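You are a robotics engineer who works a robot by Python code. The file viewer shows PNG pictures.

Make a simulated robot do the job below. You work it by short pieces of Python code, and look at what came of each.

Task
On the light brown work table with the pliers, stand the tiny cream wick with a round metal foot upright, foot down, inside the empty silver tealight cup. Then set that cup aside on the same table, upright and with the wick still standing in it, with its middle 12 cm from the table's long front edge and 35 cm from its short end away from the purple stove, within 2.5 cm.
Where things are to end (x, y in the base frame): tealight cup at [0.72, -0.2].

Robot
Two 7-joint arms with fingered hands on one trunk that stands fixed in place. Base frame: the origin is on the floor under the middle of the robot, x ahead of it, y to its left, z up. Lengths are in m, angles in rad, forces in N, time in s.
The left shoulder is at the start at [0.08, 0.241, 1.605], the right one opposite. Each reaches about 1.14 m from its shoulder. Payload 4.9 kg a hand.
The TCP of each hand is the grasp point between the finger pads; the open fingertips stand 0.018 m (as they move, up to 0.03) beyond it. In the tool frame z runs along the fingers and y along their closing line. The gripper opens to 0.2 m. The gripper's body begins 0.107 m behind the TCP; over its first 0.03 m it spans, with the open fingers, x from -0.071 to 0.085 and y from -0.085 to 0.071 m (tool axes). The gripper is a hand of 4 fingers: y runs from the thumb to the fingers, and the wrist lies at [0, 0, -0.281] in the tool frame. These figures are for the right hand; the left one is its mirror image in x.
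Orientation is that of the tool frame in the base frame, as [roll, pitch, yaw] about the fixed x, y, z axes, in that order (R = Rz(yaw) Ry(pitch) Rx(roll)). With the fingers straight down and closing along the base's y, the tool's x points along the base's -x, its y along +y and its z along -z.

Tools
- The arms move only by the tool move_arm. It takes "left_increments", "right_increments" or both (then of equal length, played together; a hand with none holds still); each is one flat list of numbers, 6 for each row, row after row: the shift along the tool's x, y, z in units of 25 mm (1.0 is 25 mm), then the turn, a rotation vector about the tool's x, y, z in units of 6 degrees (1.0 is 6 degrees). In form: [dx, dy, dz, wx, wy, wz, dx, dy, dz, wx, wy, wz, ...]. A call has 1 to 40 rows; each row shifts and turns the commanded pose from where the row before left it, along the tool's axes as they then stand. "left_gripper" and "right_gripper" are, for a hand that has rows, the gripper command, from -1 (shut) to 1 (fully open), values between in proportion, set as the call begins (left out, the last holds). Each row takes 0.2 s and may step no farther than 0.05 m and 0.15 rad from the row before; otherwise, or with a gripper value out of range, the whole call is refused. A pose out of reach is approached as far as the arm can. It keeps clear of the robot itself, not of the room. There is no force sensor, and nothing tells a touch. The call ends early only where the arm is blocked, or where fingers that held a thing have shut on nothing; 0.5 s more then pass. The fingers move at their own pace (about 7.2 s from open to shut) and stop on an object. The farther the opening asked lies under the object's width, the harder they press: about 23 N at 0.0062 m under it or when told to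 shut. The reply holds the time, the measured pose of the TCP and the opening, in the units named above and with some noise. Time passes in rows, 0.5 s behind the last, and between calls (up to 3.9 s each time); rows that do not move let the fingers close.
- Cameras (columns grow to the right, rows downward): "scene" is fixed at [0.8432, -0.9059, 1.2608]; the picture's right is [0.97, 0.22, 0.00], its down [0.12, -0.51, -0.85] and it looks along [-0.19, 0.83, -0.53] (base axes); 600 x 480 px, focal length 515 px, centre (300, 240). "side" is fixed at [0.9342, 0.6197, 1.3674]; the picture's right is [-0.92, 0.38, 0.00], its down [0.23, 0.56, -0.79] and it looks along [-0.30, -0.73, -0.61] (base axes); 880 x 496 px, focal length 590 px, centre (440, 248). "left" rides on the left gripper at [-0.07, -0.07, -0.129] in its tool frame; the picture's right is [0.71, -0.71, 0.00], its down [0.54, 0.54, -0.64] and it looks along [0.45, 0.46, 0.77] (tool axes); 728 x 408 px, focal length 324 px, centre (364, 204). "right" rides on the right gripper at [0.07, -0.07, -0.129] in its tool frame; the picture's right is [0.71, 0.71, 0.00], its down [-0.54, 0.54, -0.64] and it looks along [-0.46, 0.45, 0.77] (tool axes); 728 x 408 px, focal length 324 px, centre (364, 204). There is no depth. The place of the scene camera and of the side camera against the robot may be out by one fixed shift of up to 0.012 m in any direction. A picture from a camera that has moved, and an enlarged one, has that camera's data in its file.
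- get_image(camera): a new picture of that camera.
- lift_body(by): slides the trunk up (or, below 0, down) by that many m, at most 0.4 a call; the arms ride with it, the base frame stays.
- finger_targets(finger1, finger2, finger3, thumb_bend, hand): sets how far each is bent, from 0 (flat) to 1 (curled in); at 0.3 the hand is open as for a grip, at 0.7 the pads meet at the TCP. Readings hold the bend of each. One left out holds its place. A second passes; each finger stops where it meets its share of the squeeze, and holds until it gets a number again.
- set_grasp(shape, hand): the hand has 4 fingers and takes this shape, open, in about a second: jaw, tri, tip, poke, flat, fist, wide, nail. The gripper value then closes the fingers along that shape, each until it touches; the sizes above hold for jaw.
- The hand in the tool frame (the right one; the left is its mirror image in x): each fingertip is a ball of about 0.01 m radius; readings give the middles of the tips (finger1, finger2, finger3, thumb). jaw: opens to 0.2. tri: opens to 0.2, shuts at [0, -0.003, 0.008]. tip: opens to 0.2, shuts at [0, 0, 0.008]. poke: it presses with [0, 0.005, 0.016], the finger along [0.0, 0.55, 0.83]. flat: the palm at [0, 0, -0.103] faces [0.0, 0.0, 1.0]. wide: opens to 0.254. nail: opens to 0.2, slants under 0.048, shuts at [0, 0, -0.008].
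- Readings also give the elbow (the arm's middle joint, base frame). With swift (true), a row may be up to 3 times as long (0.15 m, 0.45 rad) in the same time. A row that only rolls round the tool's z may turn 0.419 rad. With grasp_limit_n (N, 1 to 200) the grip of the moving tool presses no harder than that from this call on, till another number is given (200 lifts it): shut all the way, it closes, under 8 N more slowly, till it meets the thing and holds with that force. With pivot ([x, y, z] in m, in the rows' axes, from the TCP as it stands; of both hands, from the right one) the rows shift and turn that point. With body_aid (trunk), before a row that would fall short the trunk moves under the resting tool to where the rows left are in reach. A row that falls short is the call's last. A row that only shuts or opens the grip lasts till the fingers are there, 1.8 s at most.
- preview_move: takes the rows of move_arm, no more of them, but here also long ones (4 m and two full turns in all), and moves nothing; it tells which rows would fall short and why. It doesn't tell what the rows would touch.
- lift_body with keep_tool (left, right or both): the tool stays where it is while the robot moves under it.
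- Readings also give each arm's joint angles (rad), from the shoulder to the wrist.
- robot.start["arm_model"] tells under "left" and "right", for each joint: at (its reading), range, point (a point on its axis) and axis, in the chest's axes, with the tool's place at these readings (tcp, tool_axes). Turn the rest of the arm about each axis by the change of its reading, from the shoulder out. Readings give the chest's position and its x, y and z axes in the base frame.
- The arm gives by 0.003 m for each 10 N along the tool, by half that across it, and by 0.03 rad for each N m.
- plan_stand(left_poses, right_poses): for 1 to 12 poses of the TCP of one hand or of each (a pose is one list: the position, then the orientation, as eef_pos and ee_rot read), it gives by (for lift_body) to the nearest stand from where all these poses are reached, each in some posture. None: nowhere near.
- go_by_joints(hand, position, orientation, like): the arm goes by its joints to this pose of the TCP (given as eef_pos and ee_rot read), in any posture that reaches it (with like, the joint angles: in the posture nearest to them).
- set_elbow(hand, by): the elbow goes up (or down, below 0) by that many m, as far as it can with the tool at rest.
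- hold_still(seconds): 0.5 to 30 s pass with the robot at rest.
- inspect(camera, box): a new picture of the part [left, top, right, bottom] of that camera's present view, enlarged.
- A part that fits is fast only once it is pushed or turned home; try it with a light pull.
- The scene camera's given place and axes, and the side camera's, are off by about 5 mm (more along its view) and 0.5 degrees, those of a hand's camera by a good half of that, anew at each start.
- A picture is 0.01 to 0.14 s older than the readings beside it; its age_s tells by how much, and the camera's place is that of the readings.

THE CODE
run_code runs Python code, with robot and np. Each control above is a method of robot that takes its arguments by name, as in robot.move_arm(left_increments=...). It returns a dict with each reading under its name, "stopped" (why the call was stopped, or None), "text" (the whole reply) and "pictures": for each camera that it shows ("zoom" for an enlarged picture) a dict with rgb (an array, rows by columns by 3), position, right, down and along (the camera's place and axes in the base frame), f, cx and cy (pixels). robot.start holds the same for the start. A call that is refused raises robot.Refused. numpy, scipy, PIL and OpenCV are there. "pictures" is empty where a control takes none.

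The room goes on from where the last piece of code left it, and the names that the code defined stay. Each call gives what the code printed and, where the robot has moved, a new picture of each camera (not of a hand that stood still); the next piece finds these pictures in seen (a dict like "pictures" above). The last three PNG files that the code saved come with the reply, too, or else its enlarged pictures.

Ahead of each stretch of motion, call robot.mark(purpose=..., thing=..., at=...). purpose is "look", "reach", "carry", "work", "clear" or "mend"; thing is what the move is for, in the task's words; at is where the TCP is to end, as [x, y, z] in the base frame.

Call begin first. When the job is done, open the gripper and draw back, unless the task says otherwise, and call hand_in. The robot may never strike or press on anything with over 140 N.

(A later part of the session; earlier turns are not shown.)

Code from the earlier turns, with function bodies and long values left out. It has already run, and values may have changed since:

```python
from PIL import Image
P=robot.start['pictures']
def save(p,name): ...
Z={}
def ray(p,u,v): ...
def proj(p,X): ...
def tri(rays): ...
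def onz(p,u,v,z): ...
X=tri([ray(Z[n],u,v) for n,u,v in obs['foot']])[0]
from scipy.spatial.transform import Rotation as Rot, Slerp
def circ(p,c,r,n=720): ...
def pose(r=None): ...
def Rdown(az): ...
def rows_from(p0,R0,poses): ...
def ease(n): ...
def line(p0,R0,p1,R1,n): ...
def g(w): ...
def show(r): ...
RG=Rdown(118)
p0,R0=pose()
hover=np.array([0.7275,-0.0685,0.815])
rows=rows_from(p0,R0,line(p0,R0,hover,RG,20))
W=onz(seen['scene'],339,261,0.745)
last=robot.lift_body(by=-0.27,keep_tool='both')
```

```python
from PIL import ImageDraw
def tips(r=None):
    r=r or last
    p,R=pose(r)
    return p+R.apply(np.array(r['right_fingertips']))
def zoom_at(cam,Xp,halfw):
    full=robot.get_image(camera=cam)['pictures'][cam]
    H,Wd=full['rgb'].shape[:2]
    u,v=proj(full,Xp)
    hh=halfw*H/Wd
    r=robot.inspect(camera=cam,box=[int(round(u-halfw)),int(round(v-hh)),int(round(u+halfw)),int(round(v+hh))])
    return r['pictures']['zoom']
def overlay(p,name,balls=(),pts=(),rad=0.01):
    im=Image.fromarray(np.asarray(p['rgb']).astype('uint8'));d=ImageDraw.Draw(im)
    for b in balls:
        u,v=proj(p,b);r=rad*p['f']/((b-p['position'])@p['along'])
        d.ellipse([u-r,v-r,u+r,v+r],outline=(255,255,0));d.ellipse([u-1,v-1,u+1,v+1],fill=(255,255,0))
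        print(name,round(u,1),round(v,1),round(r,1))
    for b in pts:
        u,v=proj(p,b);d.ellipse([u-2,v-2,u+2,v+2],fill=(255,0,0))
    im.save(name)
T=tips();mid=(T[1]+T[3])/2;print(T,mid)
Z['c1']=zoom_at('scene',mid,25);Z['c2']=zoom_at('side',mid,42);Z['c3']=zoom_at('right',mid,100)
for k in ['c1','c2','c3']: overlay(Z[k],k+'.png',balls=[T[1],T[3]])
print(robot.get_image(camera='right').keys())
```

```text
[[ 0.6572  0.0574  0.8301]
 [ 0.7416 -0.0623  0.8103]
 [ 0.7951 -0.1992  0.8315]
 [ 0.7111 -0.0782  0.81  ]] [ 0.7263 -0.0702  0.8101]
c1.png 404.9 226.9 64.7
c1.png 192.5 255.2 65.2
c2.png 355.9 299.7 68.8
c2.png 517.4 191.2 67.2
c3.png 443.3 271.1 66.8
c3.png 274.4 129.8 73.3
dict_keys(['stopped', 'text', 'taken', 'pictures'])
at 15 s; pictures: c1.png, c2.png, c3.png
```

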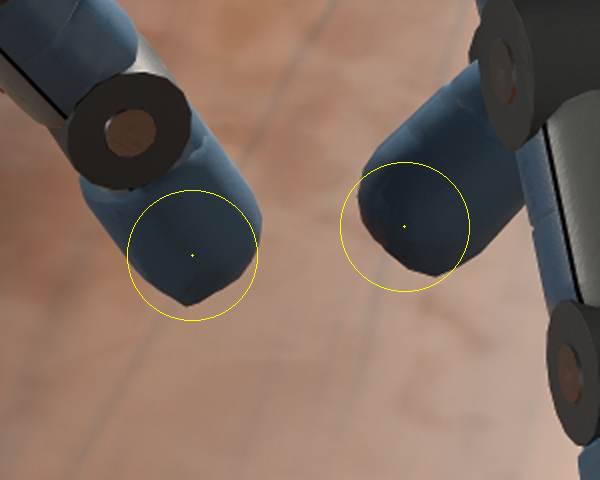

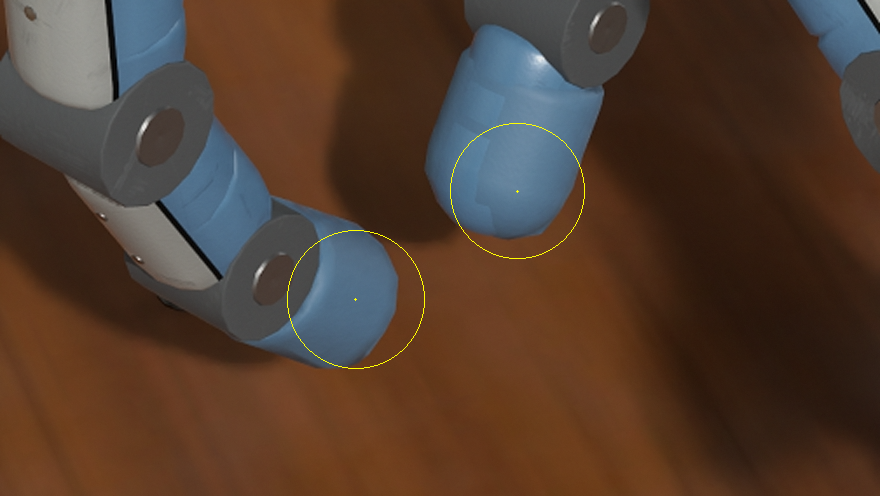

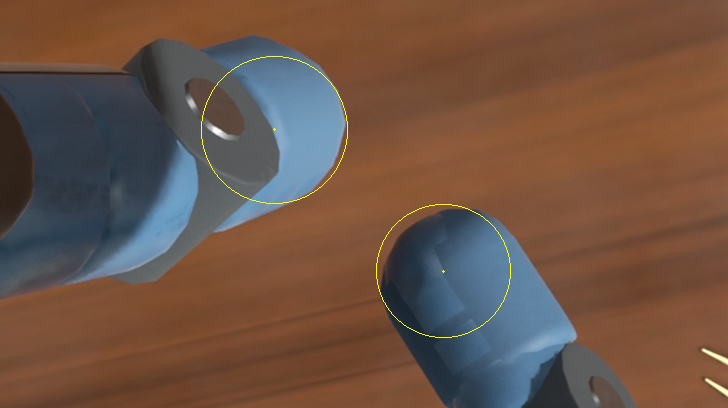

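```python
midcam=tri([ray(Z['c1'],309,222),ray(Z['c2'],410,233)]);print(midcam,midcam[0]-mid)
off=midcam[0]-mid
Wtop=onz(Z['b1'],291.5,167,0.7677)+np.array([0.0012,0,-0.0004])-off
print(Wtop)
def bez(pts,n):
    pts=[np.array(p,float) for p in pts];out=[]
    for s in ease(n):
        q=pts
        while len(q)>1: q=[a*(1-s)+b*s for a,b in zip(q[:-1],q[1:])]
        out.append(q[0])
    return out
p0,R0=pose()
tgt=Wtop+[0,0,0.011]
path=bez([p0,[tgt[0],tgt[1],0.815],[tgt[0],tgt[1],0.805],tgt],10)
rows=rows_from(p0,RG,[(q,RG) for q in path])
print(robot.preview_move(right_increments=rows)['text'])
robot.mark(purpose='reach',thing='tiny cream wick',at=[float(a) for a in tgt])
last=robot.move_arm(right_increments=rows)
show(last);print(tgt)
T=tips();mid=(T[1]+T[3])/2
Z['d1']=zoom_at('scene',mid-[0,0,0.008],25);Z['d2']=zoom_at('side',mid-[0,0,0.008],42);Z['d3']=zoom_at('right',mid-[0,0,0.006],90)
for k in ['d1','d2','d3']: overlay(Z[k],k+'.png',balls=[T[1],T[3]],pts=[mid])
```

```text
(array([ 0.729 , -0.0708,  0.8135]), [array([-0.0012,  0.    ,  0.0004]), array([ 0.0012, -0.    , -0.0004])]) [ 0.0027 -0.0005  0.0033]
[ 0.7376 -0.1555  0.764 ]
every row is in reach
right fingertips at the last pose, as now bent (base frame): [[0.67, -0.026, 0.787], [0.754, -0.146, 0.766], [0.807, -0.284, 0.787], [0.723, -0.163, 0.766]]
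stopped None
clock 17.6
right_eef_pos [0.7379, -0.1551, 0.7739]
right_ee_rot [-3.141, 0.004, 2.064]
right_grip_width 0.0155
right_shape tip
right_bend [0.0, 0.67, 0.0, 0.67]
right_fingertips [[0.1455, -0.0006, -0.0126], [0.0002, 0.0171, 0.0078], [-0.1459, -0.0006, -0.0128], [0.0006, -0.0173, 0.0081]]
right_joint angles [0.061, 0.529, -0.29, 1.407, 0.15, -1.908, -0.251]
chest position [0.0055, 0.0007, 1.3245]
[ 0.7376 -0.1555  0.775 ]
d1.png 418.0 178.4 68.2
d1.png 193.8 212.5 68.7
d2.png 356.6 260.9 62.8
d2.png 509.0 163.1 61.5
d3.png 454.9 306.3 74.1
d3.png 267.2 149.3 81.3
at 18 s; pictures: scene, right, side, d1.png, d2.png, d3.png
```

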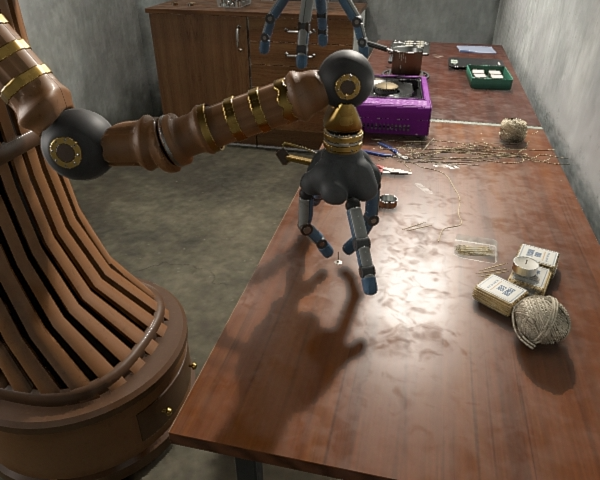

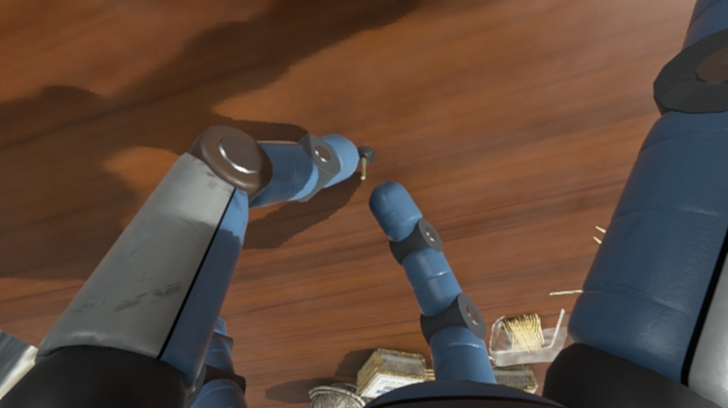

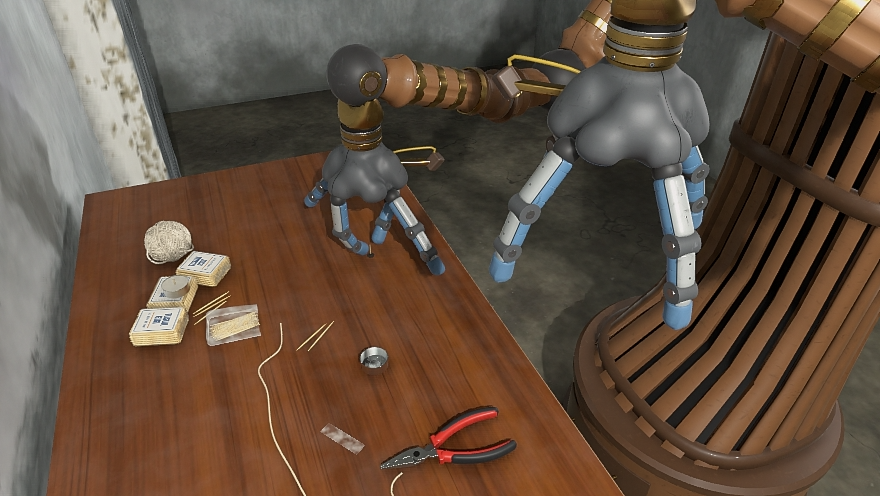

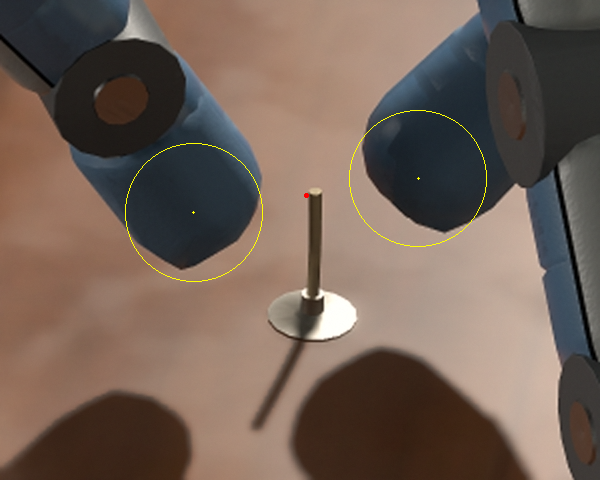

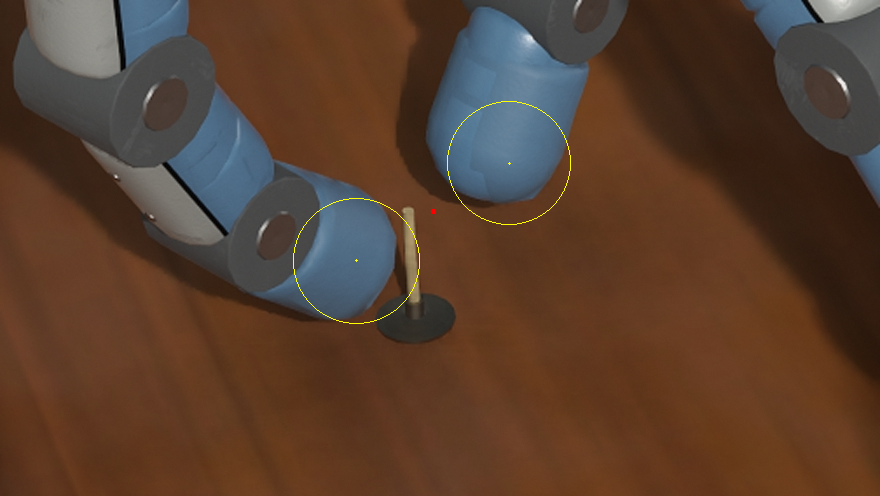

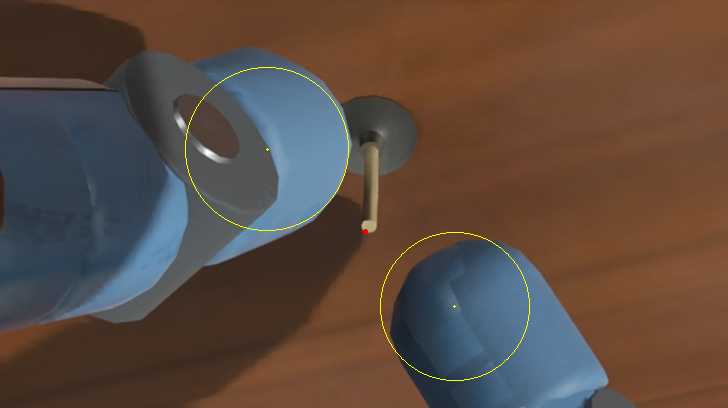

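```python
def shift_rows(d,n,R=None):
    R=R or RG
    return rows_from(np.zeros(3),R,[(np.array(d)*s,R) for s in ease(n)])
def look(tag,dz=0.008,w=(25,42,90),ov=False):
    T=tips();mid=(T[1]+T[3])/2
    for i,(c,hw) in enumerate(zip(['scene','side','right'],w)):
        k=tag+str(i+1);Z[k]=zoom_at(c,mid-[0,0,dz],hw)
        if ov: overlay(Z[k],k+'.png',balls=[T[1],T[3]],pts=[mid])
        else: save(Z[k],k+'.png')
    return mid
rd=last
p0,_=pose();d=np.array([0.0003,-0.0003,-0.0062])
robot.mark(purpose='reach',thing='tiny cream wick',at=[float(a) for a in p0+d])
last=robot.move_arm(right_increments=shift_rows(d,3))
print(last['right_eef_pos'],np.array(last['right_eef_pos'])-p0)
last=robot.move_arm(right_increments=[0]*6,right_gripper=-1,grasp_limit_n=4)
show(last)
look('e')
```

```text
[0.7383, -0.1555, 0.7673] [ 0.0004 -0.0004 -0.0066]
stopped None
clock 20.2
right_eef_pos [0.7386, -0.1553, 0.7671]
right_ee_rot [-3.141, 0.004, 2.064]
right_grip_width 0.0
right_shape tip
right_bend [0.18, 0.7, 0.17, 0.7]
right_fingertips [[0.128, 0.0, 0.0002], [-0.0003, 0.0088, 0.0088], [-0.1285, 0.0004, 0.0004], [-0.0004, -0.0084, 0.0085]]
right_joint angles [0.063, 0.527, -0.29, 1.395, 0.148, -1.894, -0.253]
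chest position [0.0055, 0.0006, 1.3245]
at 20 s; pictures: scene, right, side, e1.png, e2.png, e3.png
```

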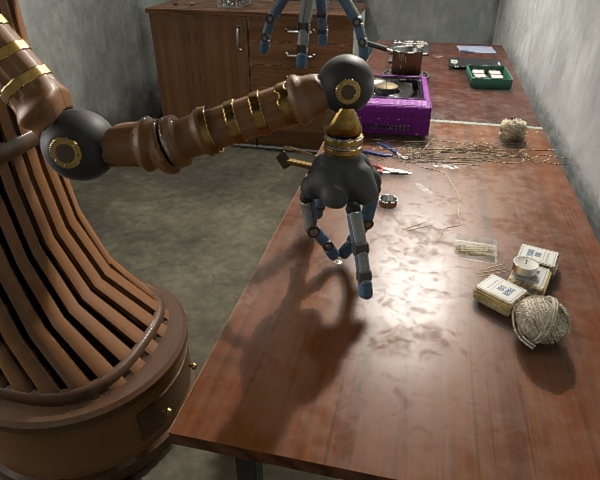

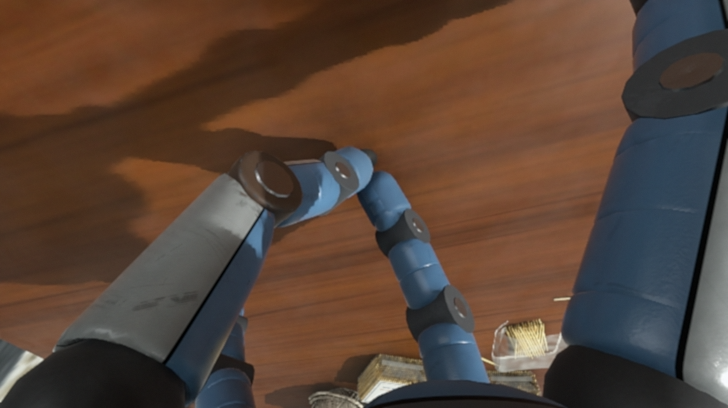

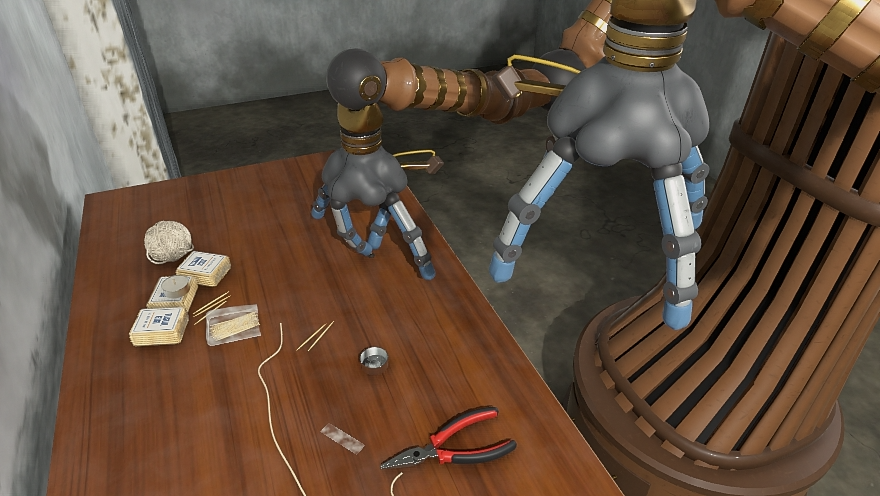

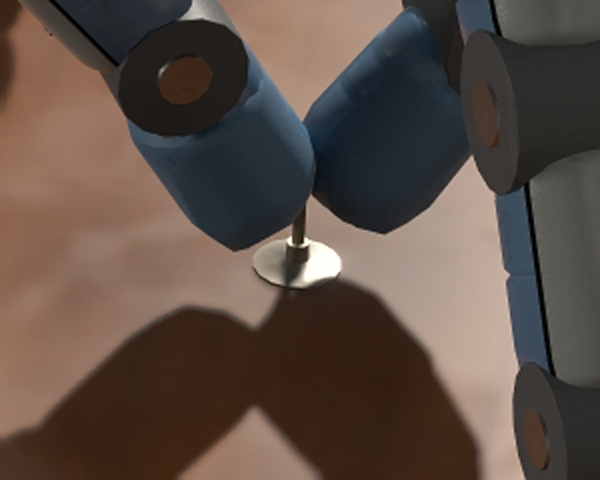

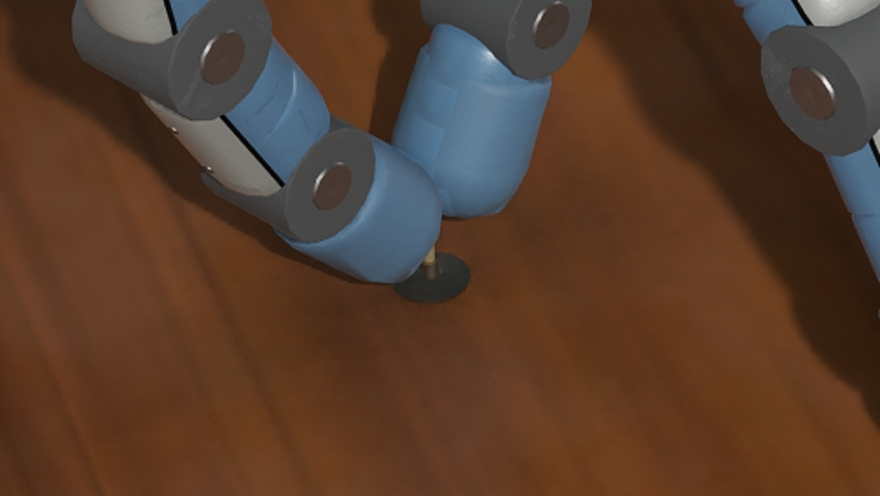

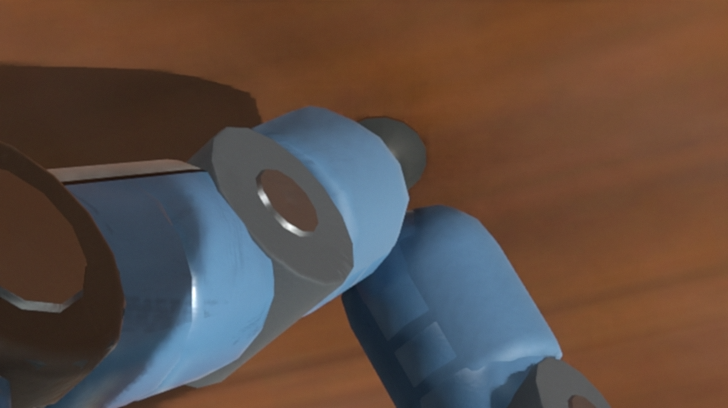

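```python
re=last
Z['g1']=robot.inspect(camera='side',box=[335,335,415,380])['pictures']['zoom']
Z['g2']=robot.inspect(camera='side',box=[370,390,530,480])['pictures']['zoom']
for k in ['g1','g2']: save(Z[k],k+'.png')
Image.fromarray(np.asarray(P['scene']['rgb']).astype('uint8')[140:200,330:430]).resize((1000,600),Image.BICUBIC).save('g3.png')
print('foot now',tri([ray(Z['e1'],297,263),ray(Z['e2'],431,277.5)]))
print('foot before',tri([ray(Z['d1'],312,315),ray(Z['d2'],416,317.5)]))
print('top before',tri([ray(Z['d1'],315.5,191),ray(Z['d2'],408.5,210)]))
Cr=np.array([0.8083,0.0817,0.7606])
for az in [118,125,135]:
    for r in [0.128,0.146]:
        q=Cr+r*np.array([np.cos(np.radians(az)),np.sin(np.radians(az)),0]);q[2]=0.753
        print(az,r,q,proj(Z['g2'],q))
```

```text
foot now (array([ 0.7401, -0.1548,  0.7453]), [array([-0.0013,  0.0001,  0.0003]), array([ 0.0013, -0.0001, -0.0003])])
foot before (array([ 0.7406, -0.1556,  0.7452]), [array([-0.0012,  0.    ,  0.0003]), array([ 0.0012, -0.    , -0.0003])])
top before (array([ 0.7402, -0.1556,  0.7671]), [array([-0.0012,  0.    ,  0.0003]), array([ 0.0012, -0.    , -0.0003])])
118 0.128 [0.7482 0.1947 0.753 ] [427.3654 113.1582]
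118 0.146 [0.7398 0.2106 0.753 ] [489.2717 155.1367]
125 0.128 [0.7349 0.1866 0.753 ] [466.4596  68.0692]
125 0.146 [0.7246 0.2013 0.753 ] [533.3735 102.5322]
135 0.128 [0.7178 0.1722 0.753 ] [508.3904  -0.1598]
135 0.146 [0.7051 0.1849 0.753 ] [579.9741  23.3408]
at 20 s; pictures: g1.png, g2.png, g3.png
```

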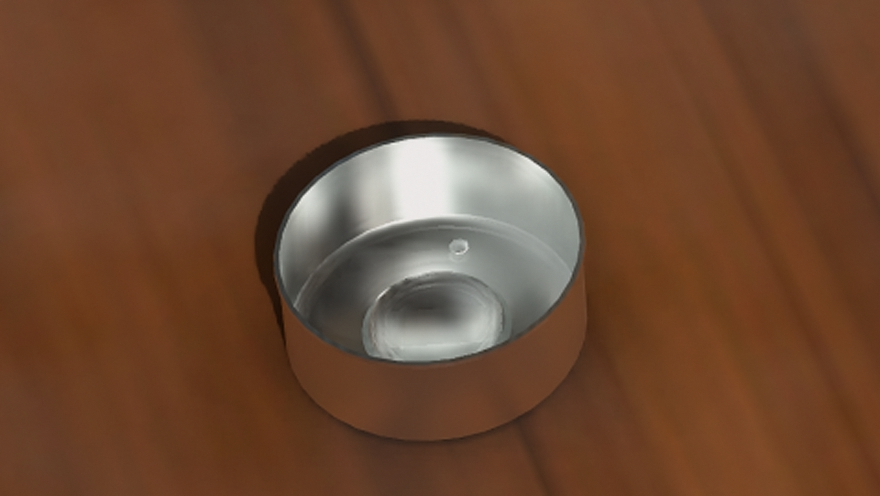

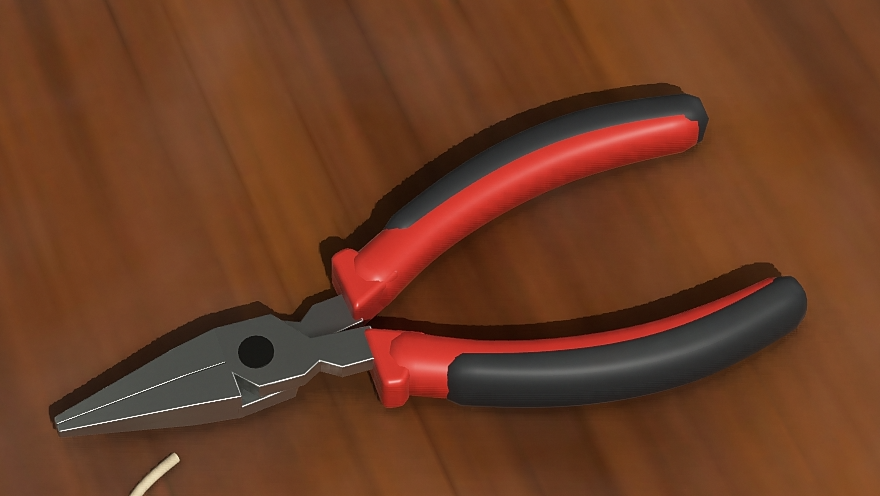

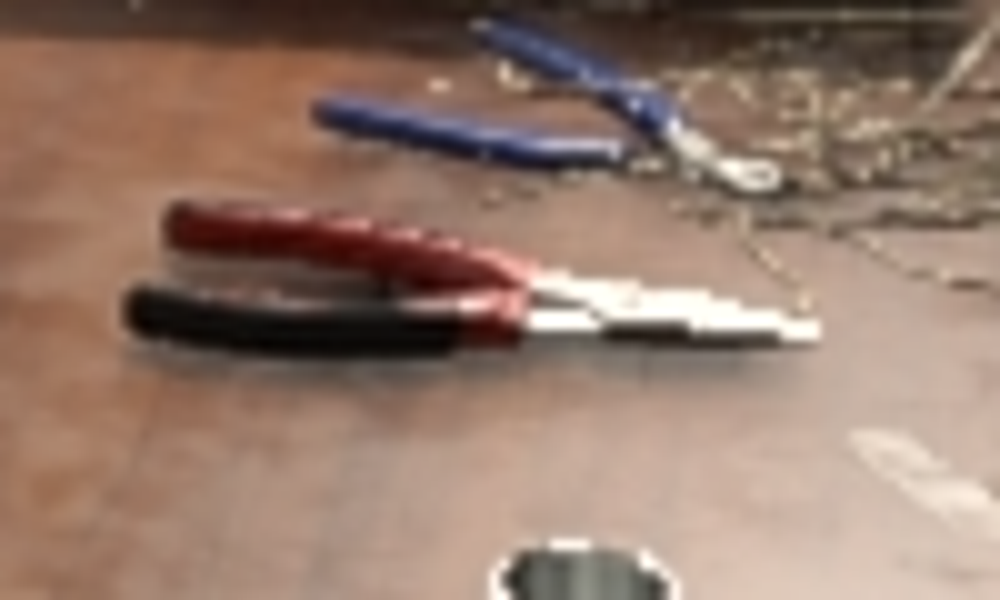

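```python
robot.mark(purpose='carry',thing='tiny cream wick',at=[0.806,0.082,0.771])
last=robot.move_arm(right_increments=shift_rows([0,0,0.024],5))
show(last)
look('h')
```

```text
stopped None
clock 21.6
right_eef_pos [0.7391, -0.1542, 0.7914]
right_ee_rot [-3.141, 0.004, 2.064]
right_grip_width 0.0
right_shape tip
right_bend [0.15, 0.7, 0.15, 0.7]
right_fingertips [[0.1324, -0.0009, -0.0019], [-0.0003, 0.0088, 0.0088], [-0.1329, -0.0002, -0.0021], [-0.0004, -0.0084, 0.0085]]
right_joint angles [0.059, 0.541, -0.286, 1.428, 0.152, -1.941, -0.248]
chest position [0.0055, 0.0007, 1.3245]
at 22 s; pictures: scene, right, side, h1.png, h2.png, h3.png
```

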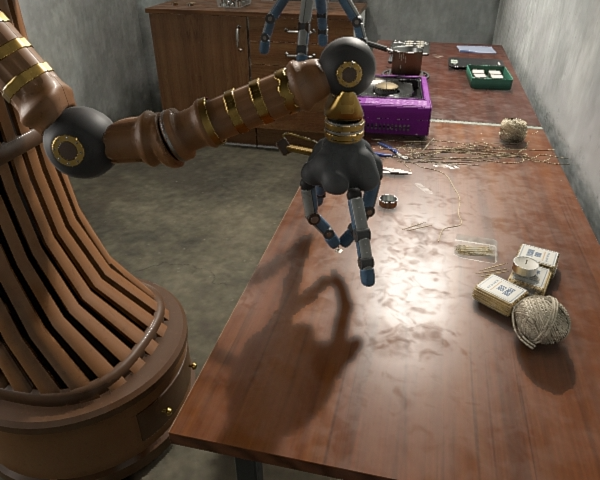

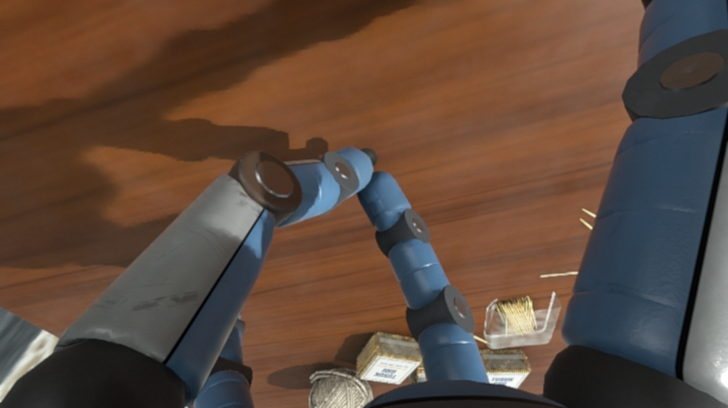

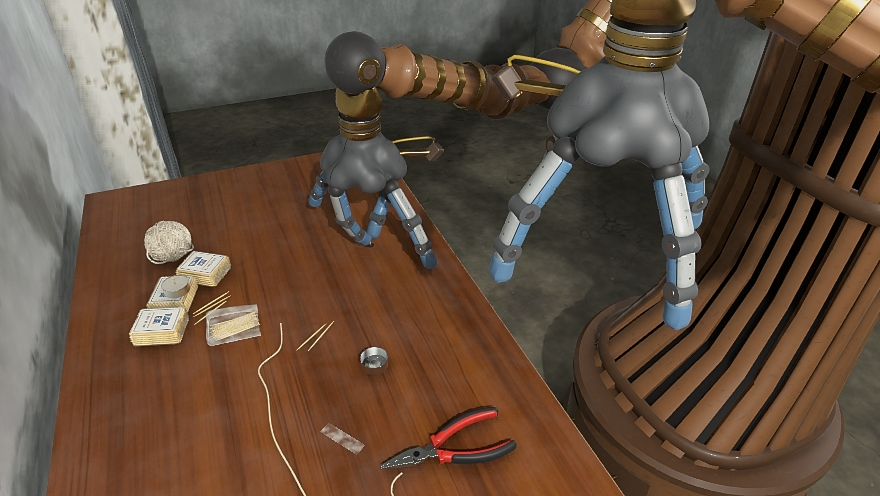

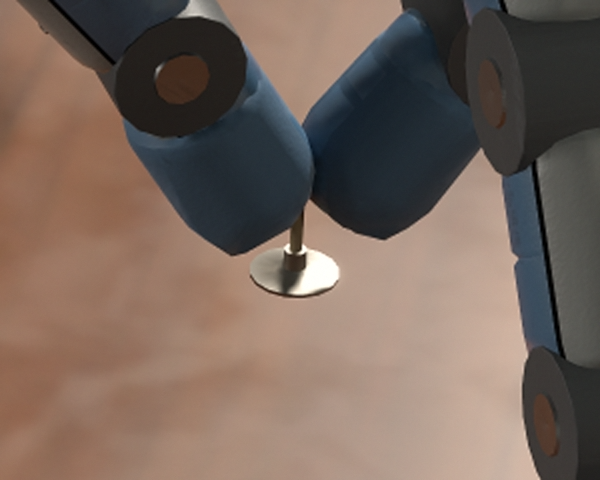

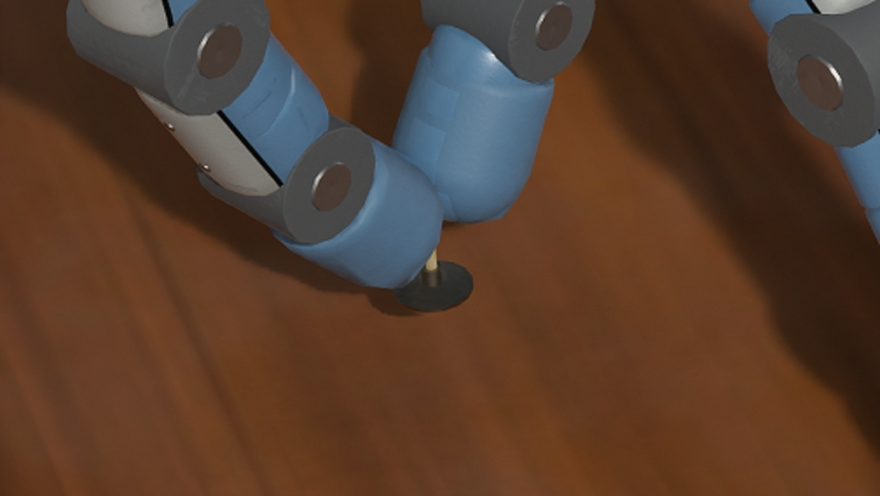

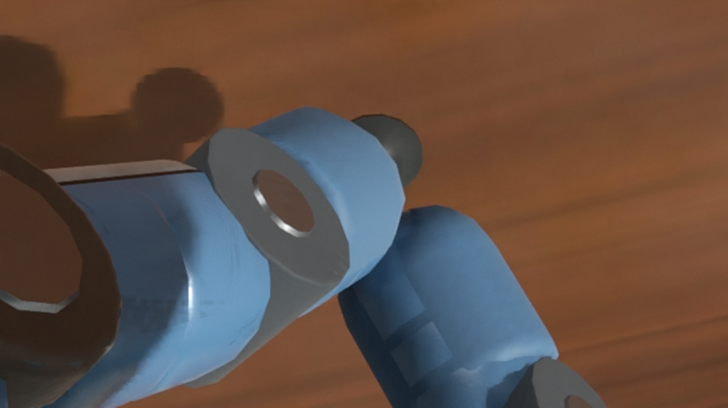

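```python
RC=Rdown(135)
p0,R0=pose()
tgt=np.array([0.8062,0.082,0.790])
n=14
path=bez([p0,p0+[0.005,0.02,0.016],tgt+[-0.005,-0.02,0.022],tgt],n)
sl=Slerp([0,1],Rot.concatenate([RG,RC]))
rows=rows_from(p0,RG,[(q,sl(min(s,1))) for q,s in zip(path,ease(n))])
pv=robot.preview_move(right_increments=rows)['text'];print(pv)
if pv.startswith('every'):
    robot.mark(purpose='carry',thing='tiny cream wick',at=[0.806,0.082,0.771])
    last=robot.move_arm(right_increments=rows)
    show(last)
    look('i',dz=0.018,w=(25,55,100))
```

```text
every row is in reach
right fingertips at the last pose, as now bent (base frame): [[0.712, 0.174, 0.793], [0.812, 0.087, 0.782], [0.899, -0.012, 0.793], [0.8, 0.075, 0.783]]
stopped None
clock 25.6
right_eef_pos [0.8063, 0.0801, 0.7916]
right_ee_rot [3.139, 0.006, 2.355]
right_grip_width 0.0
right_shape tip
right_bend [0.15, 0.7, 0.15, 0.7]
right_fingertips [[0.1324, -0.0009, -0.0019], [-0.0003, 0.0088, 0.0088], [-0.1309, -0.0003, -0.0017], [-0.0004, -0.0084, 0.0085]]
right_joint angles [-0.291, 0.899, -0.332, 0.796, 0.253, -1.655, -0.258]
chest position [0.0065, 0.0031, 1.3256]
at 26 s; pictures: scene, right, side, i1.png, i2.png, i3.png
```

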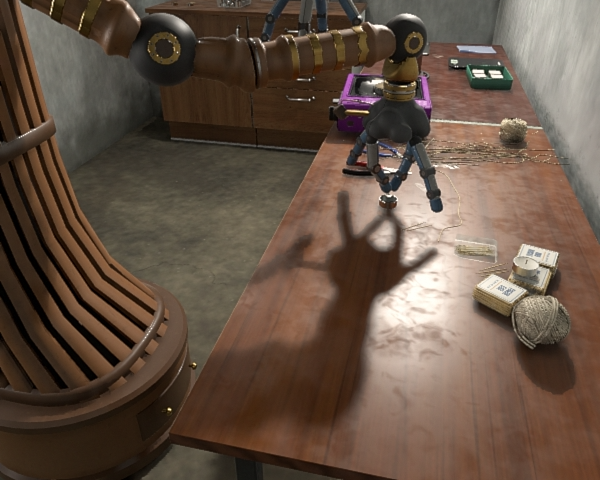

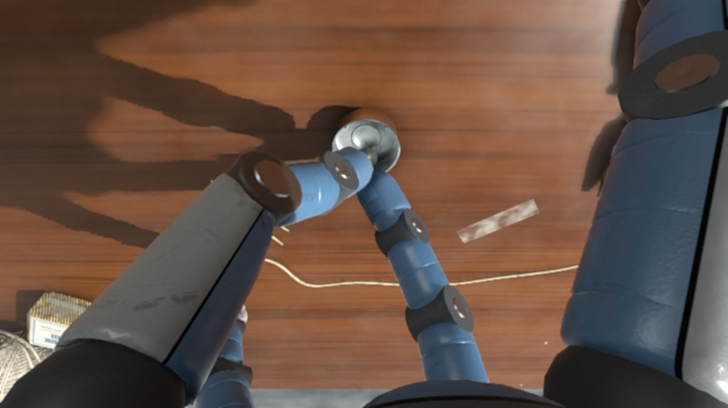

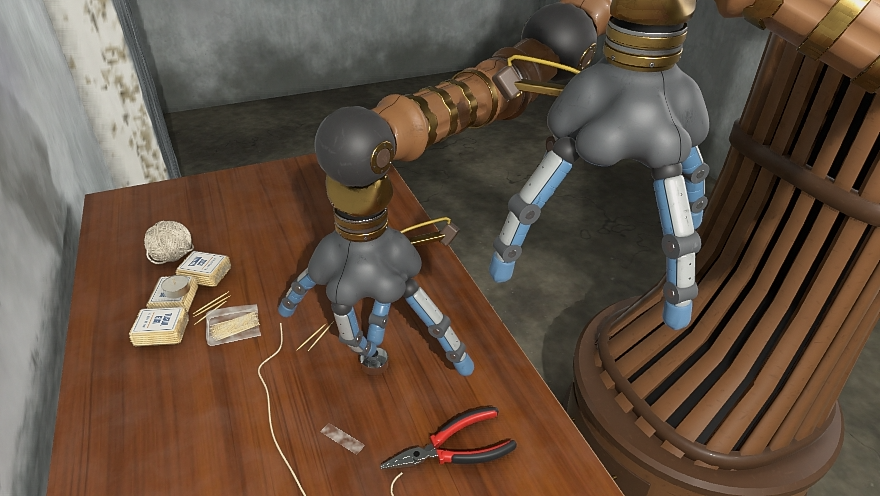

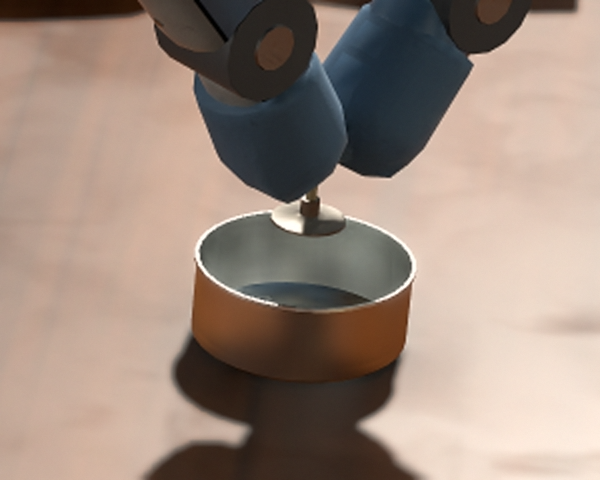

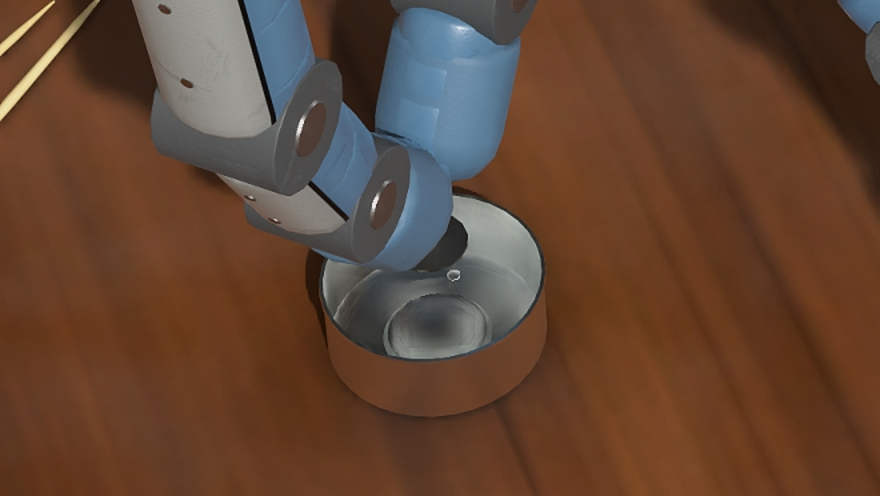

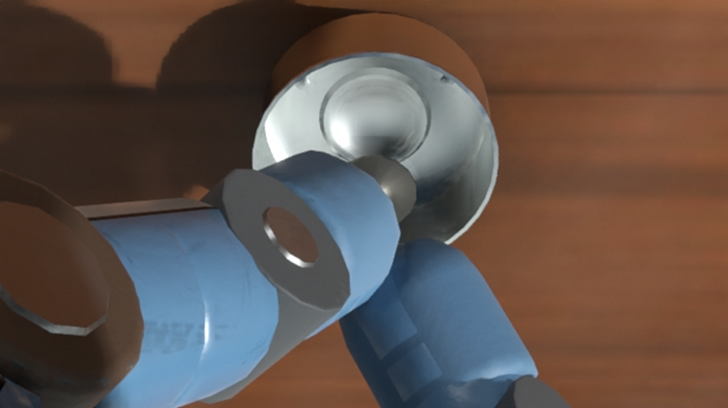

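```python
ri=last
F=tri([ray(Z['i1'],309,219),ray(Z['i2'],429,243)]);Cc=tri([ray(Z['i1'],306,259.5),ray(Z['i2'],432.5,276.5)])
print(F,Cc,F[0]-Cc[0])
# hand camera: cup rim and foot by size
for (u,v,w,D) in [(375.5,155,247,0.0386),(378,187,77,0.013)]:
    o,d=ray(Z['i3'],u,v);dist=D*Z['i3']['f']/w/(d@Z['i3']['along'])
    print(o+d*dist)
Image.fromarray(np.asarray(Z['i2']['rgb']).astype('uint8')[170:430,300:560]).resize((1040,1040),Image.BICUBIC).save('j1.png')
Image.fromarray(np.asarray(Z['i1']['rgb']).astype('uint8')[130:390,175:435]).resize((1040,1040),Image.BICUBIC).save('j2.png')
```

```text
(array([0.8081, 0.0814, 0.7687]), [array([-0.0008,  0.    ,  0.0001]), array([ 0.0008, -0.    , -0.0001])]) (array([0.8082, 0.0817, 0.7606]), [array([-0.0008,  0.    ,  0.0001]), array([ 0.0008, -0.    , -0.0001])]) [-0.0001 -0.0003  0.0081]
[0.8016 0.0819 0.7587]
[0.8134 0.0824 0.7493]
at 26 s; pictures: j1.png, j2.png
```

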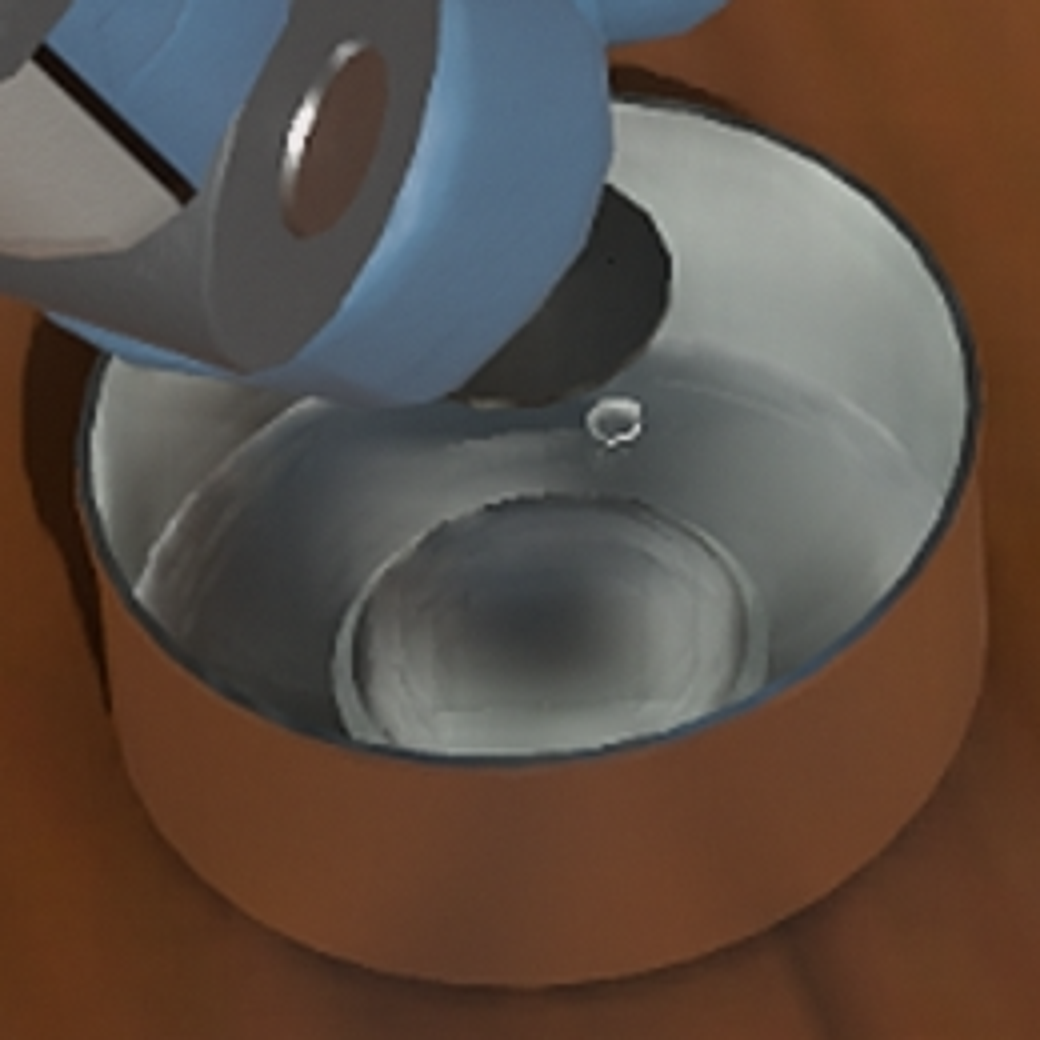

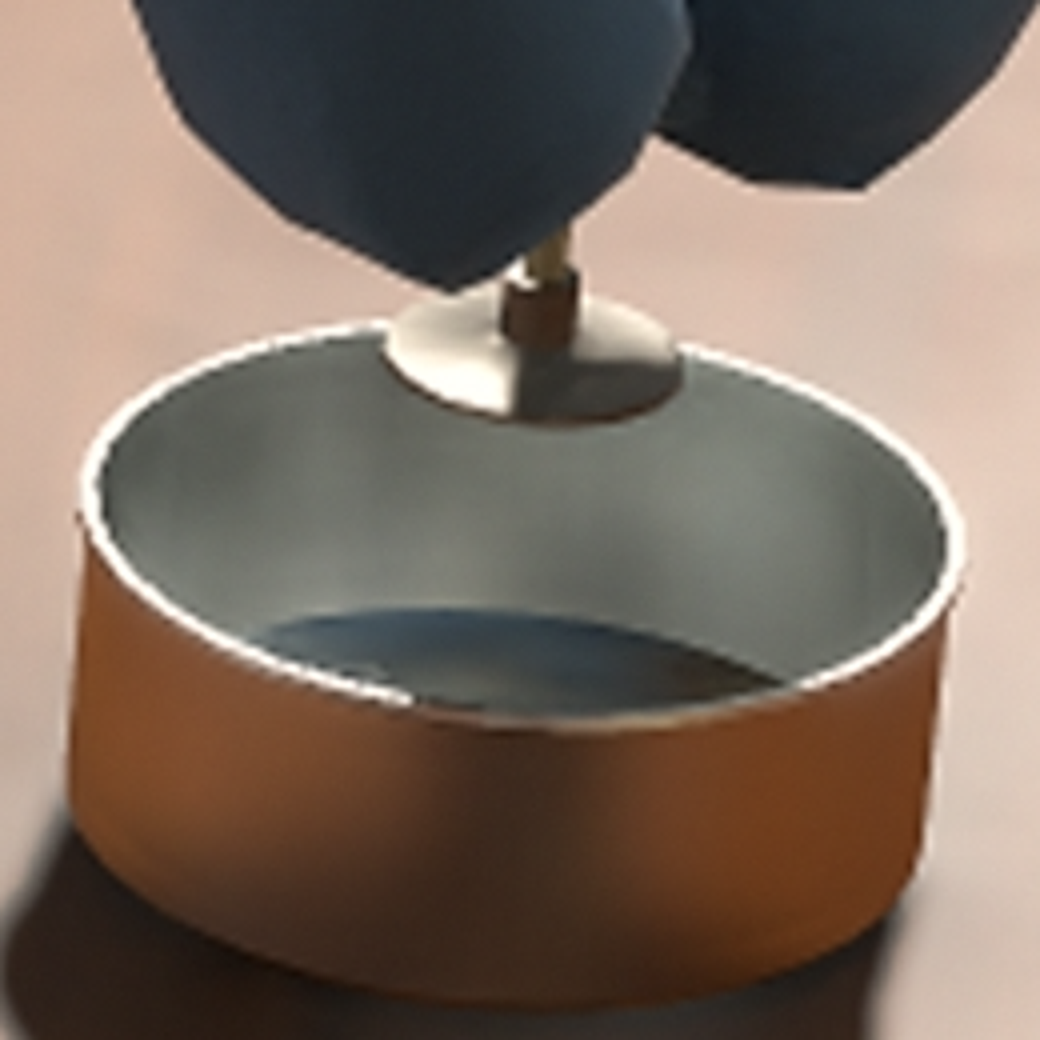

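```python
p0,_=pose();d=np.array([-0.0002,0.0003,-0.0172])
robot.mark(purpose='carry',thing='tiny cream wick',at=[float(a) for a in p0+d])
last=robot.move_arm(right_increments=shift_rows(d,6,RC))
show(last);print(np.array(last['right_eef_pos'])-p0)
look('k',dz=0.008,w=(25,55,100))
```

```text
stopped None
clock 27.3
right_eef_pos [0.8056, 0.0806, 0.773]
right_ee_rot [3.139, 0.006, 2.355]
right_grip_width 0.0
right_shape tip
right_bend [0.15, 0.7, 0.15, 0.7]
right_fingertips [[0.1324, -0.0009, -0.0019], [-0.0003, 0.0088, 0.0088], [-0.1309, -0.0003, -0.0017], [-0.0004, -0.0084, 0.0085]]
right_joint angles [-0.298, 0.902, -0.332, 0.75, 0.253, -1.613, -0.262]
chest position [0.0065, 0.0032, 1.3256]
[-0.0007  0.0005 -0.0186]
at 27 s; pictures: scene, right, side, k1.png, k2.png, k3.png
```

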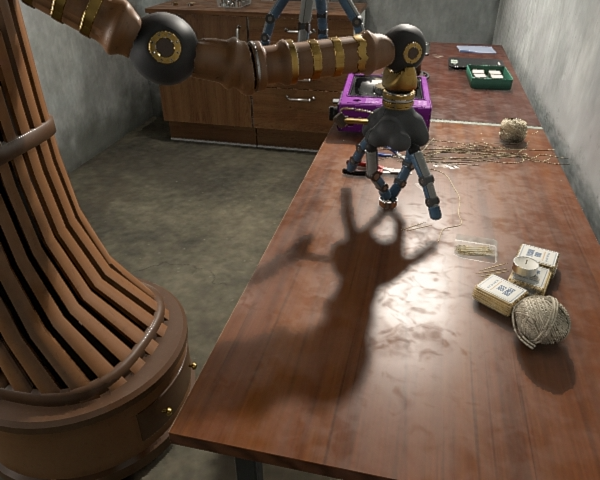

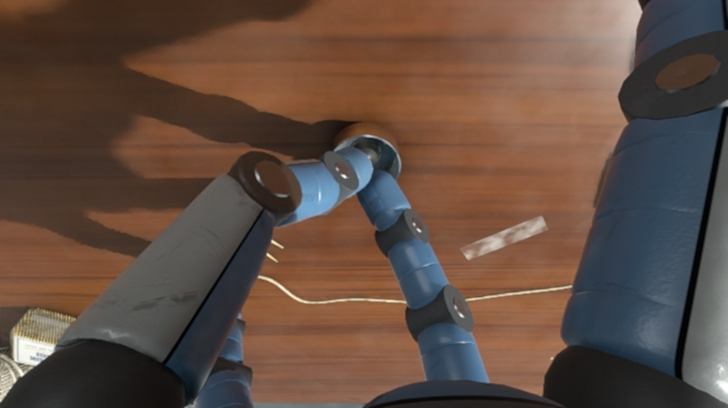

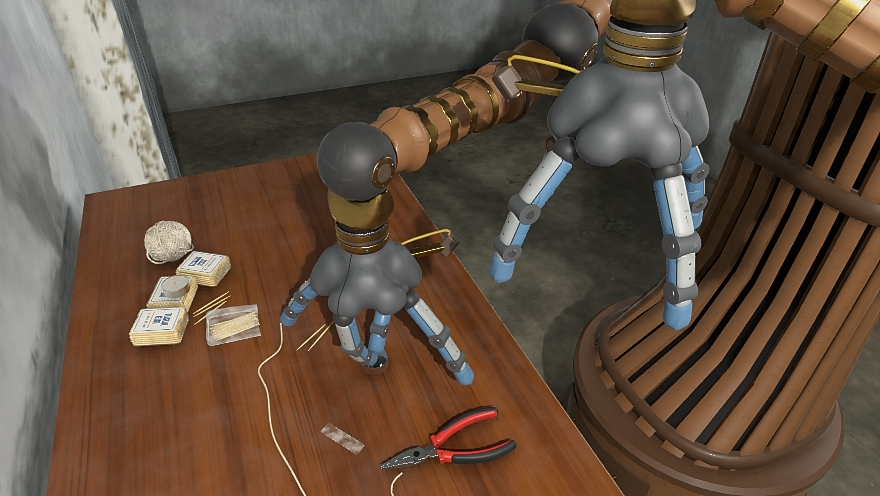

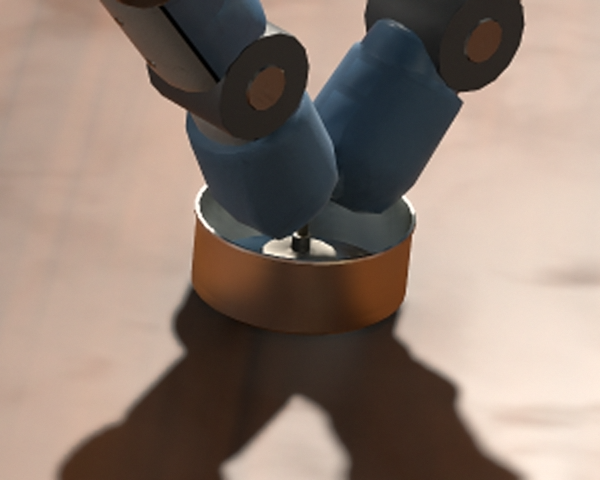

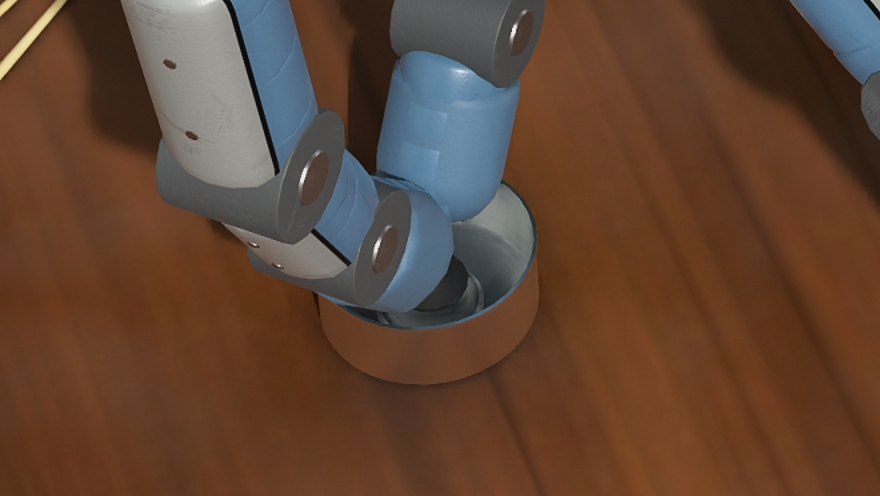

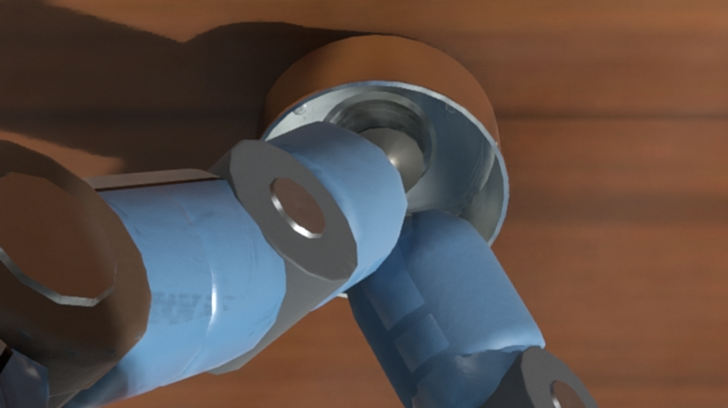

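```python
print(tri([ray(Z['k1'],300,253),ray(Z['k2'],429,284)])[0]-Cc[0])
p0,_=pose();d=np.array([0.0003,-0.0003,-0.001])
robot.mark(purpose='carry',thing='tiny cream wick',at=[float(a) for a in p0+d])
last=robot.move_arm(right_increments=shift_rows(d,1,RC))
print(last['right_eef_pos'])
robot.mark(purpose='clear',thing='tiny cream wick',at=[float(a) for a in p0+d])
last=robot.move_arm(right_increments=[0]*6,right_gripper=g(0.0045))
show(last)
look('l',dz=0.008,w=(25,55,100))
```

```text
[-0.0001  0.001  -0.0088]
[0.8053, 0.0811, 0.7728]
stopped None
clock 29.3
right_eef_pos [0.8054, 0.0812, 0.773]
right_ee_rot [3.139, 0.006, 2.355]
right_grip_width 0.0059
right_shape tip
right_bend [0.0, 0.69, 0.0, 0.69]
right_fingertips [[0.1429, 0.0, -0.0101], [0.0, 0.0131, 0.0073], [-0.1431, -0.0001, -0.0108], [-0.0008, -0.012, 0.0082]]
right_joint angles [-0.298, 0.899, -0.332, 0.75, 0.253, -1.611, -0.264]
chest position [0.0065, 0.0032, 1.3256]
at 29 s; pictures: scene, right, side, l1.png, l2.png, l3.png
```

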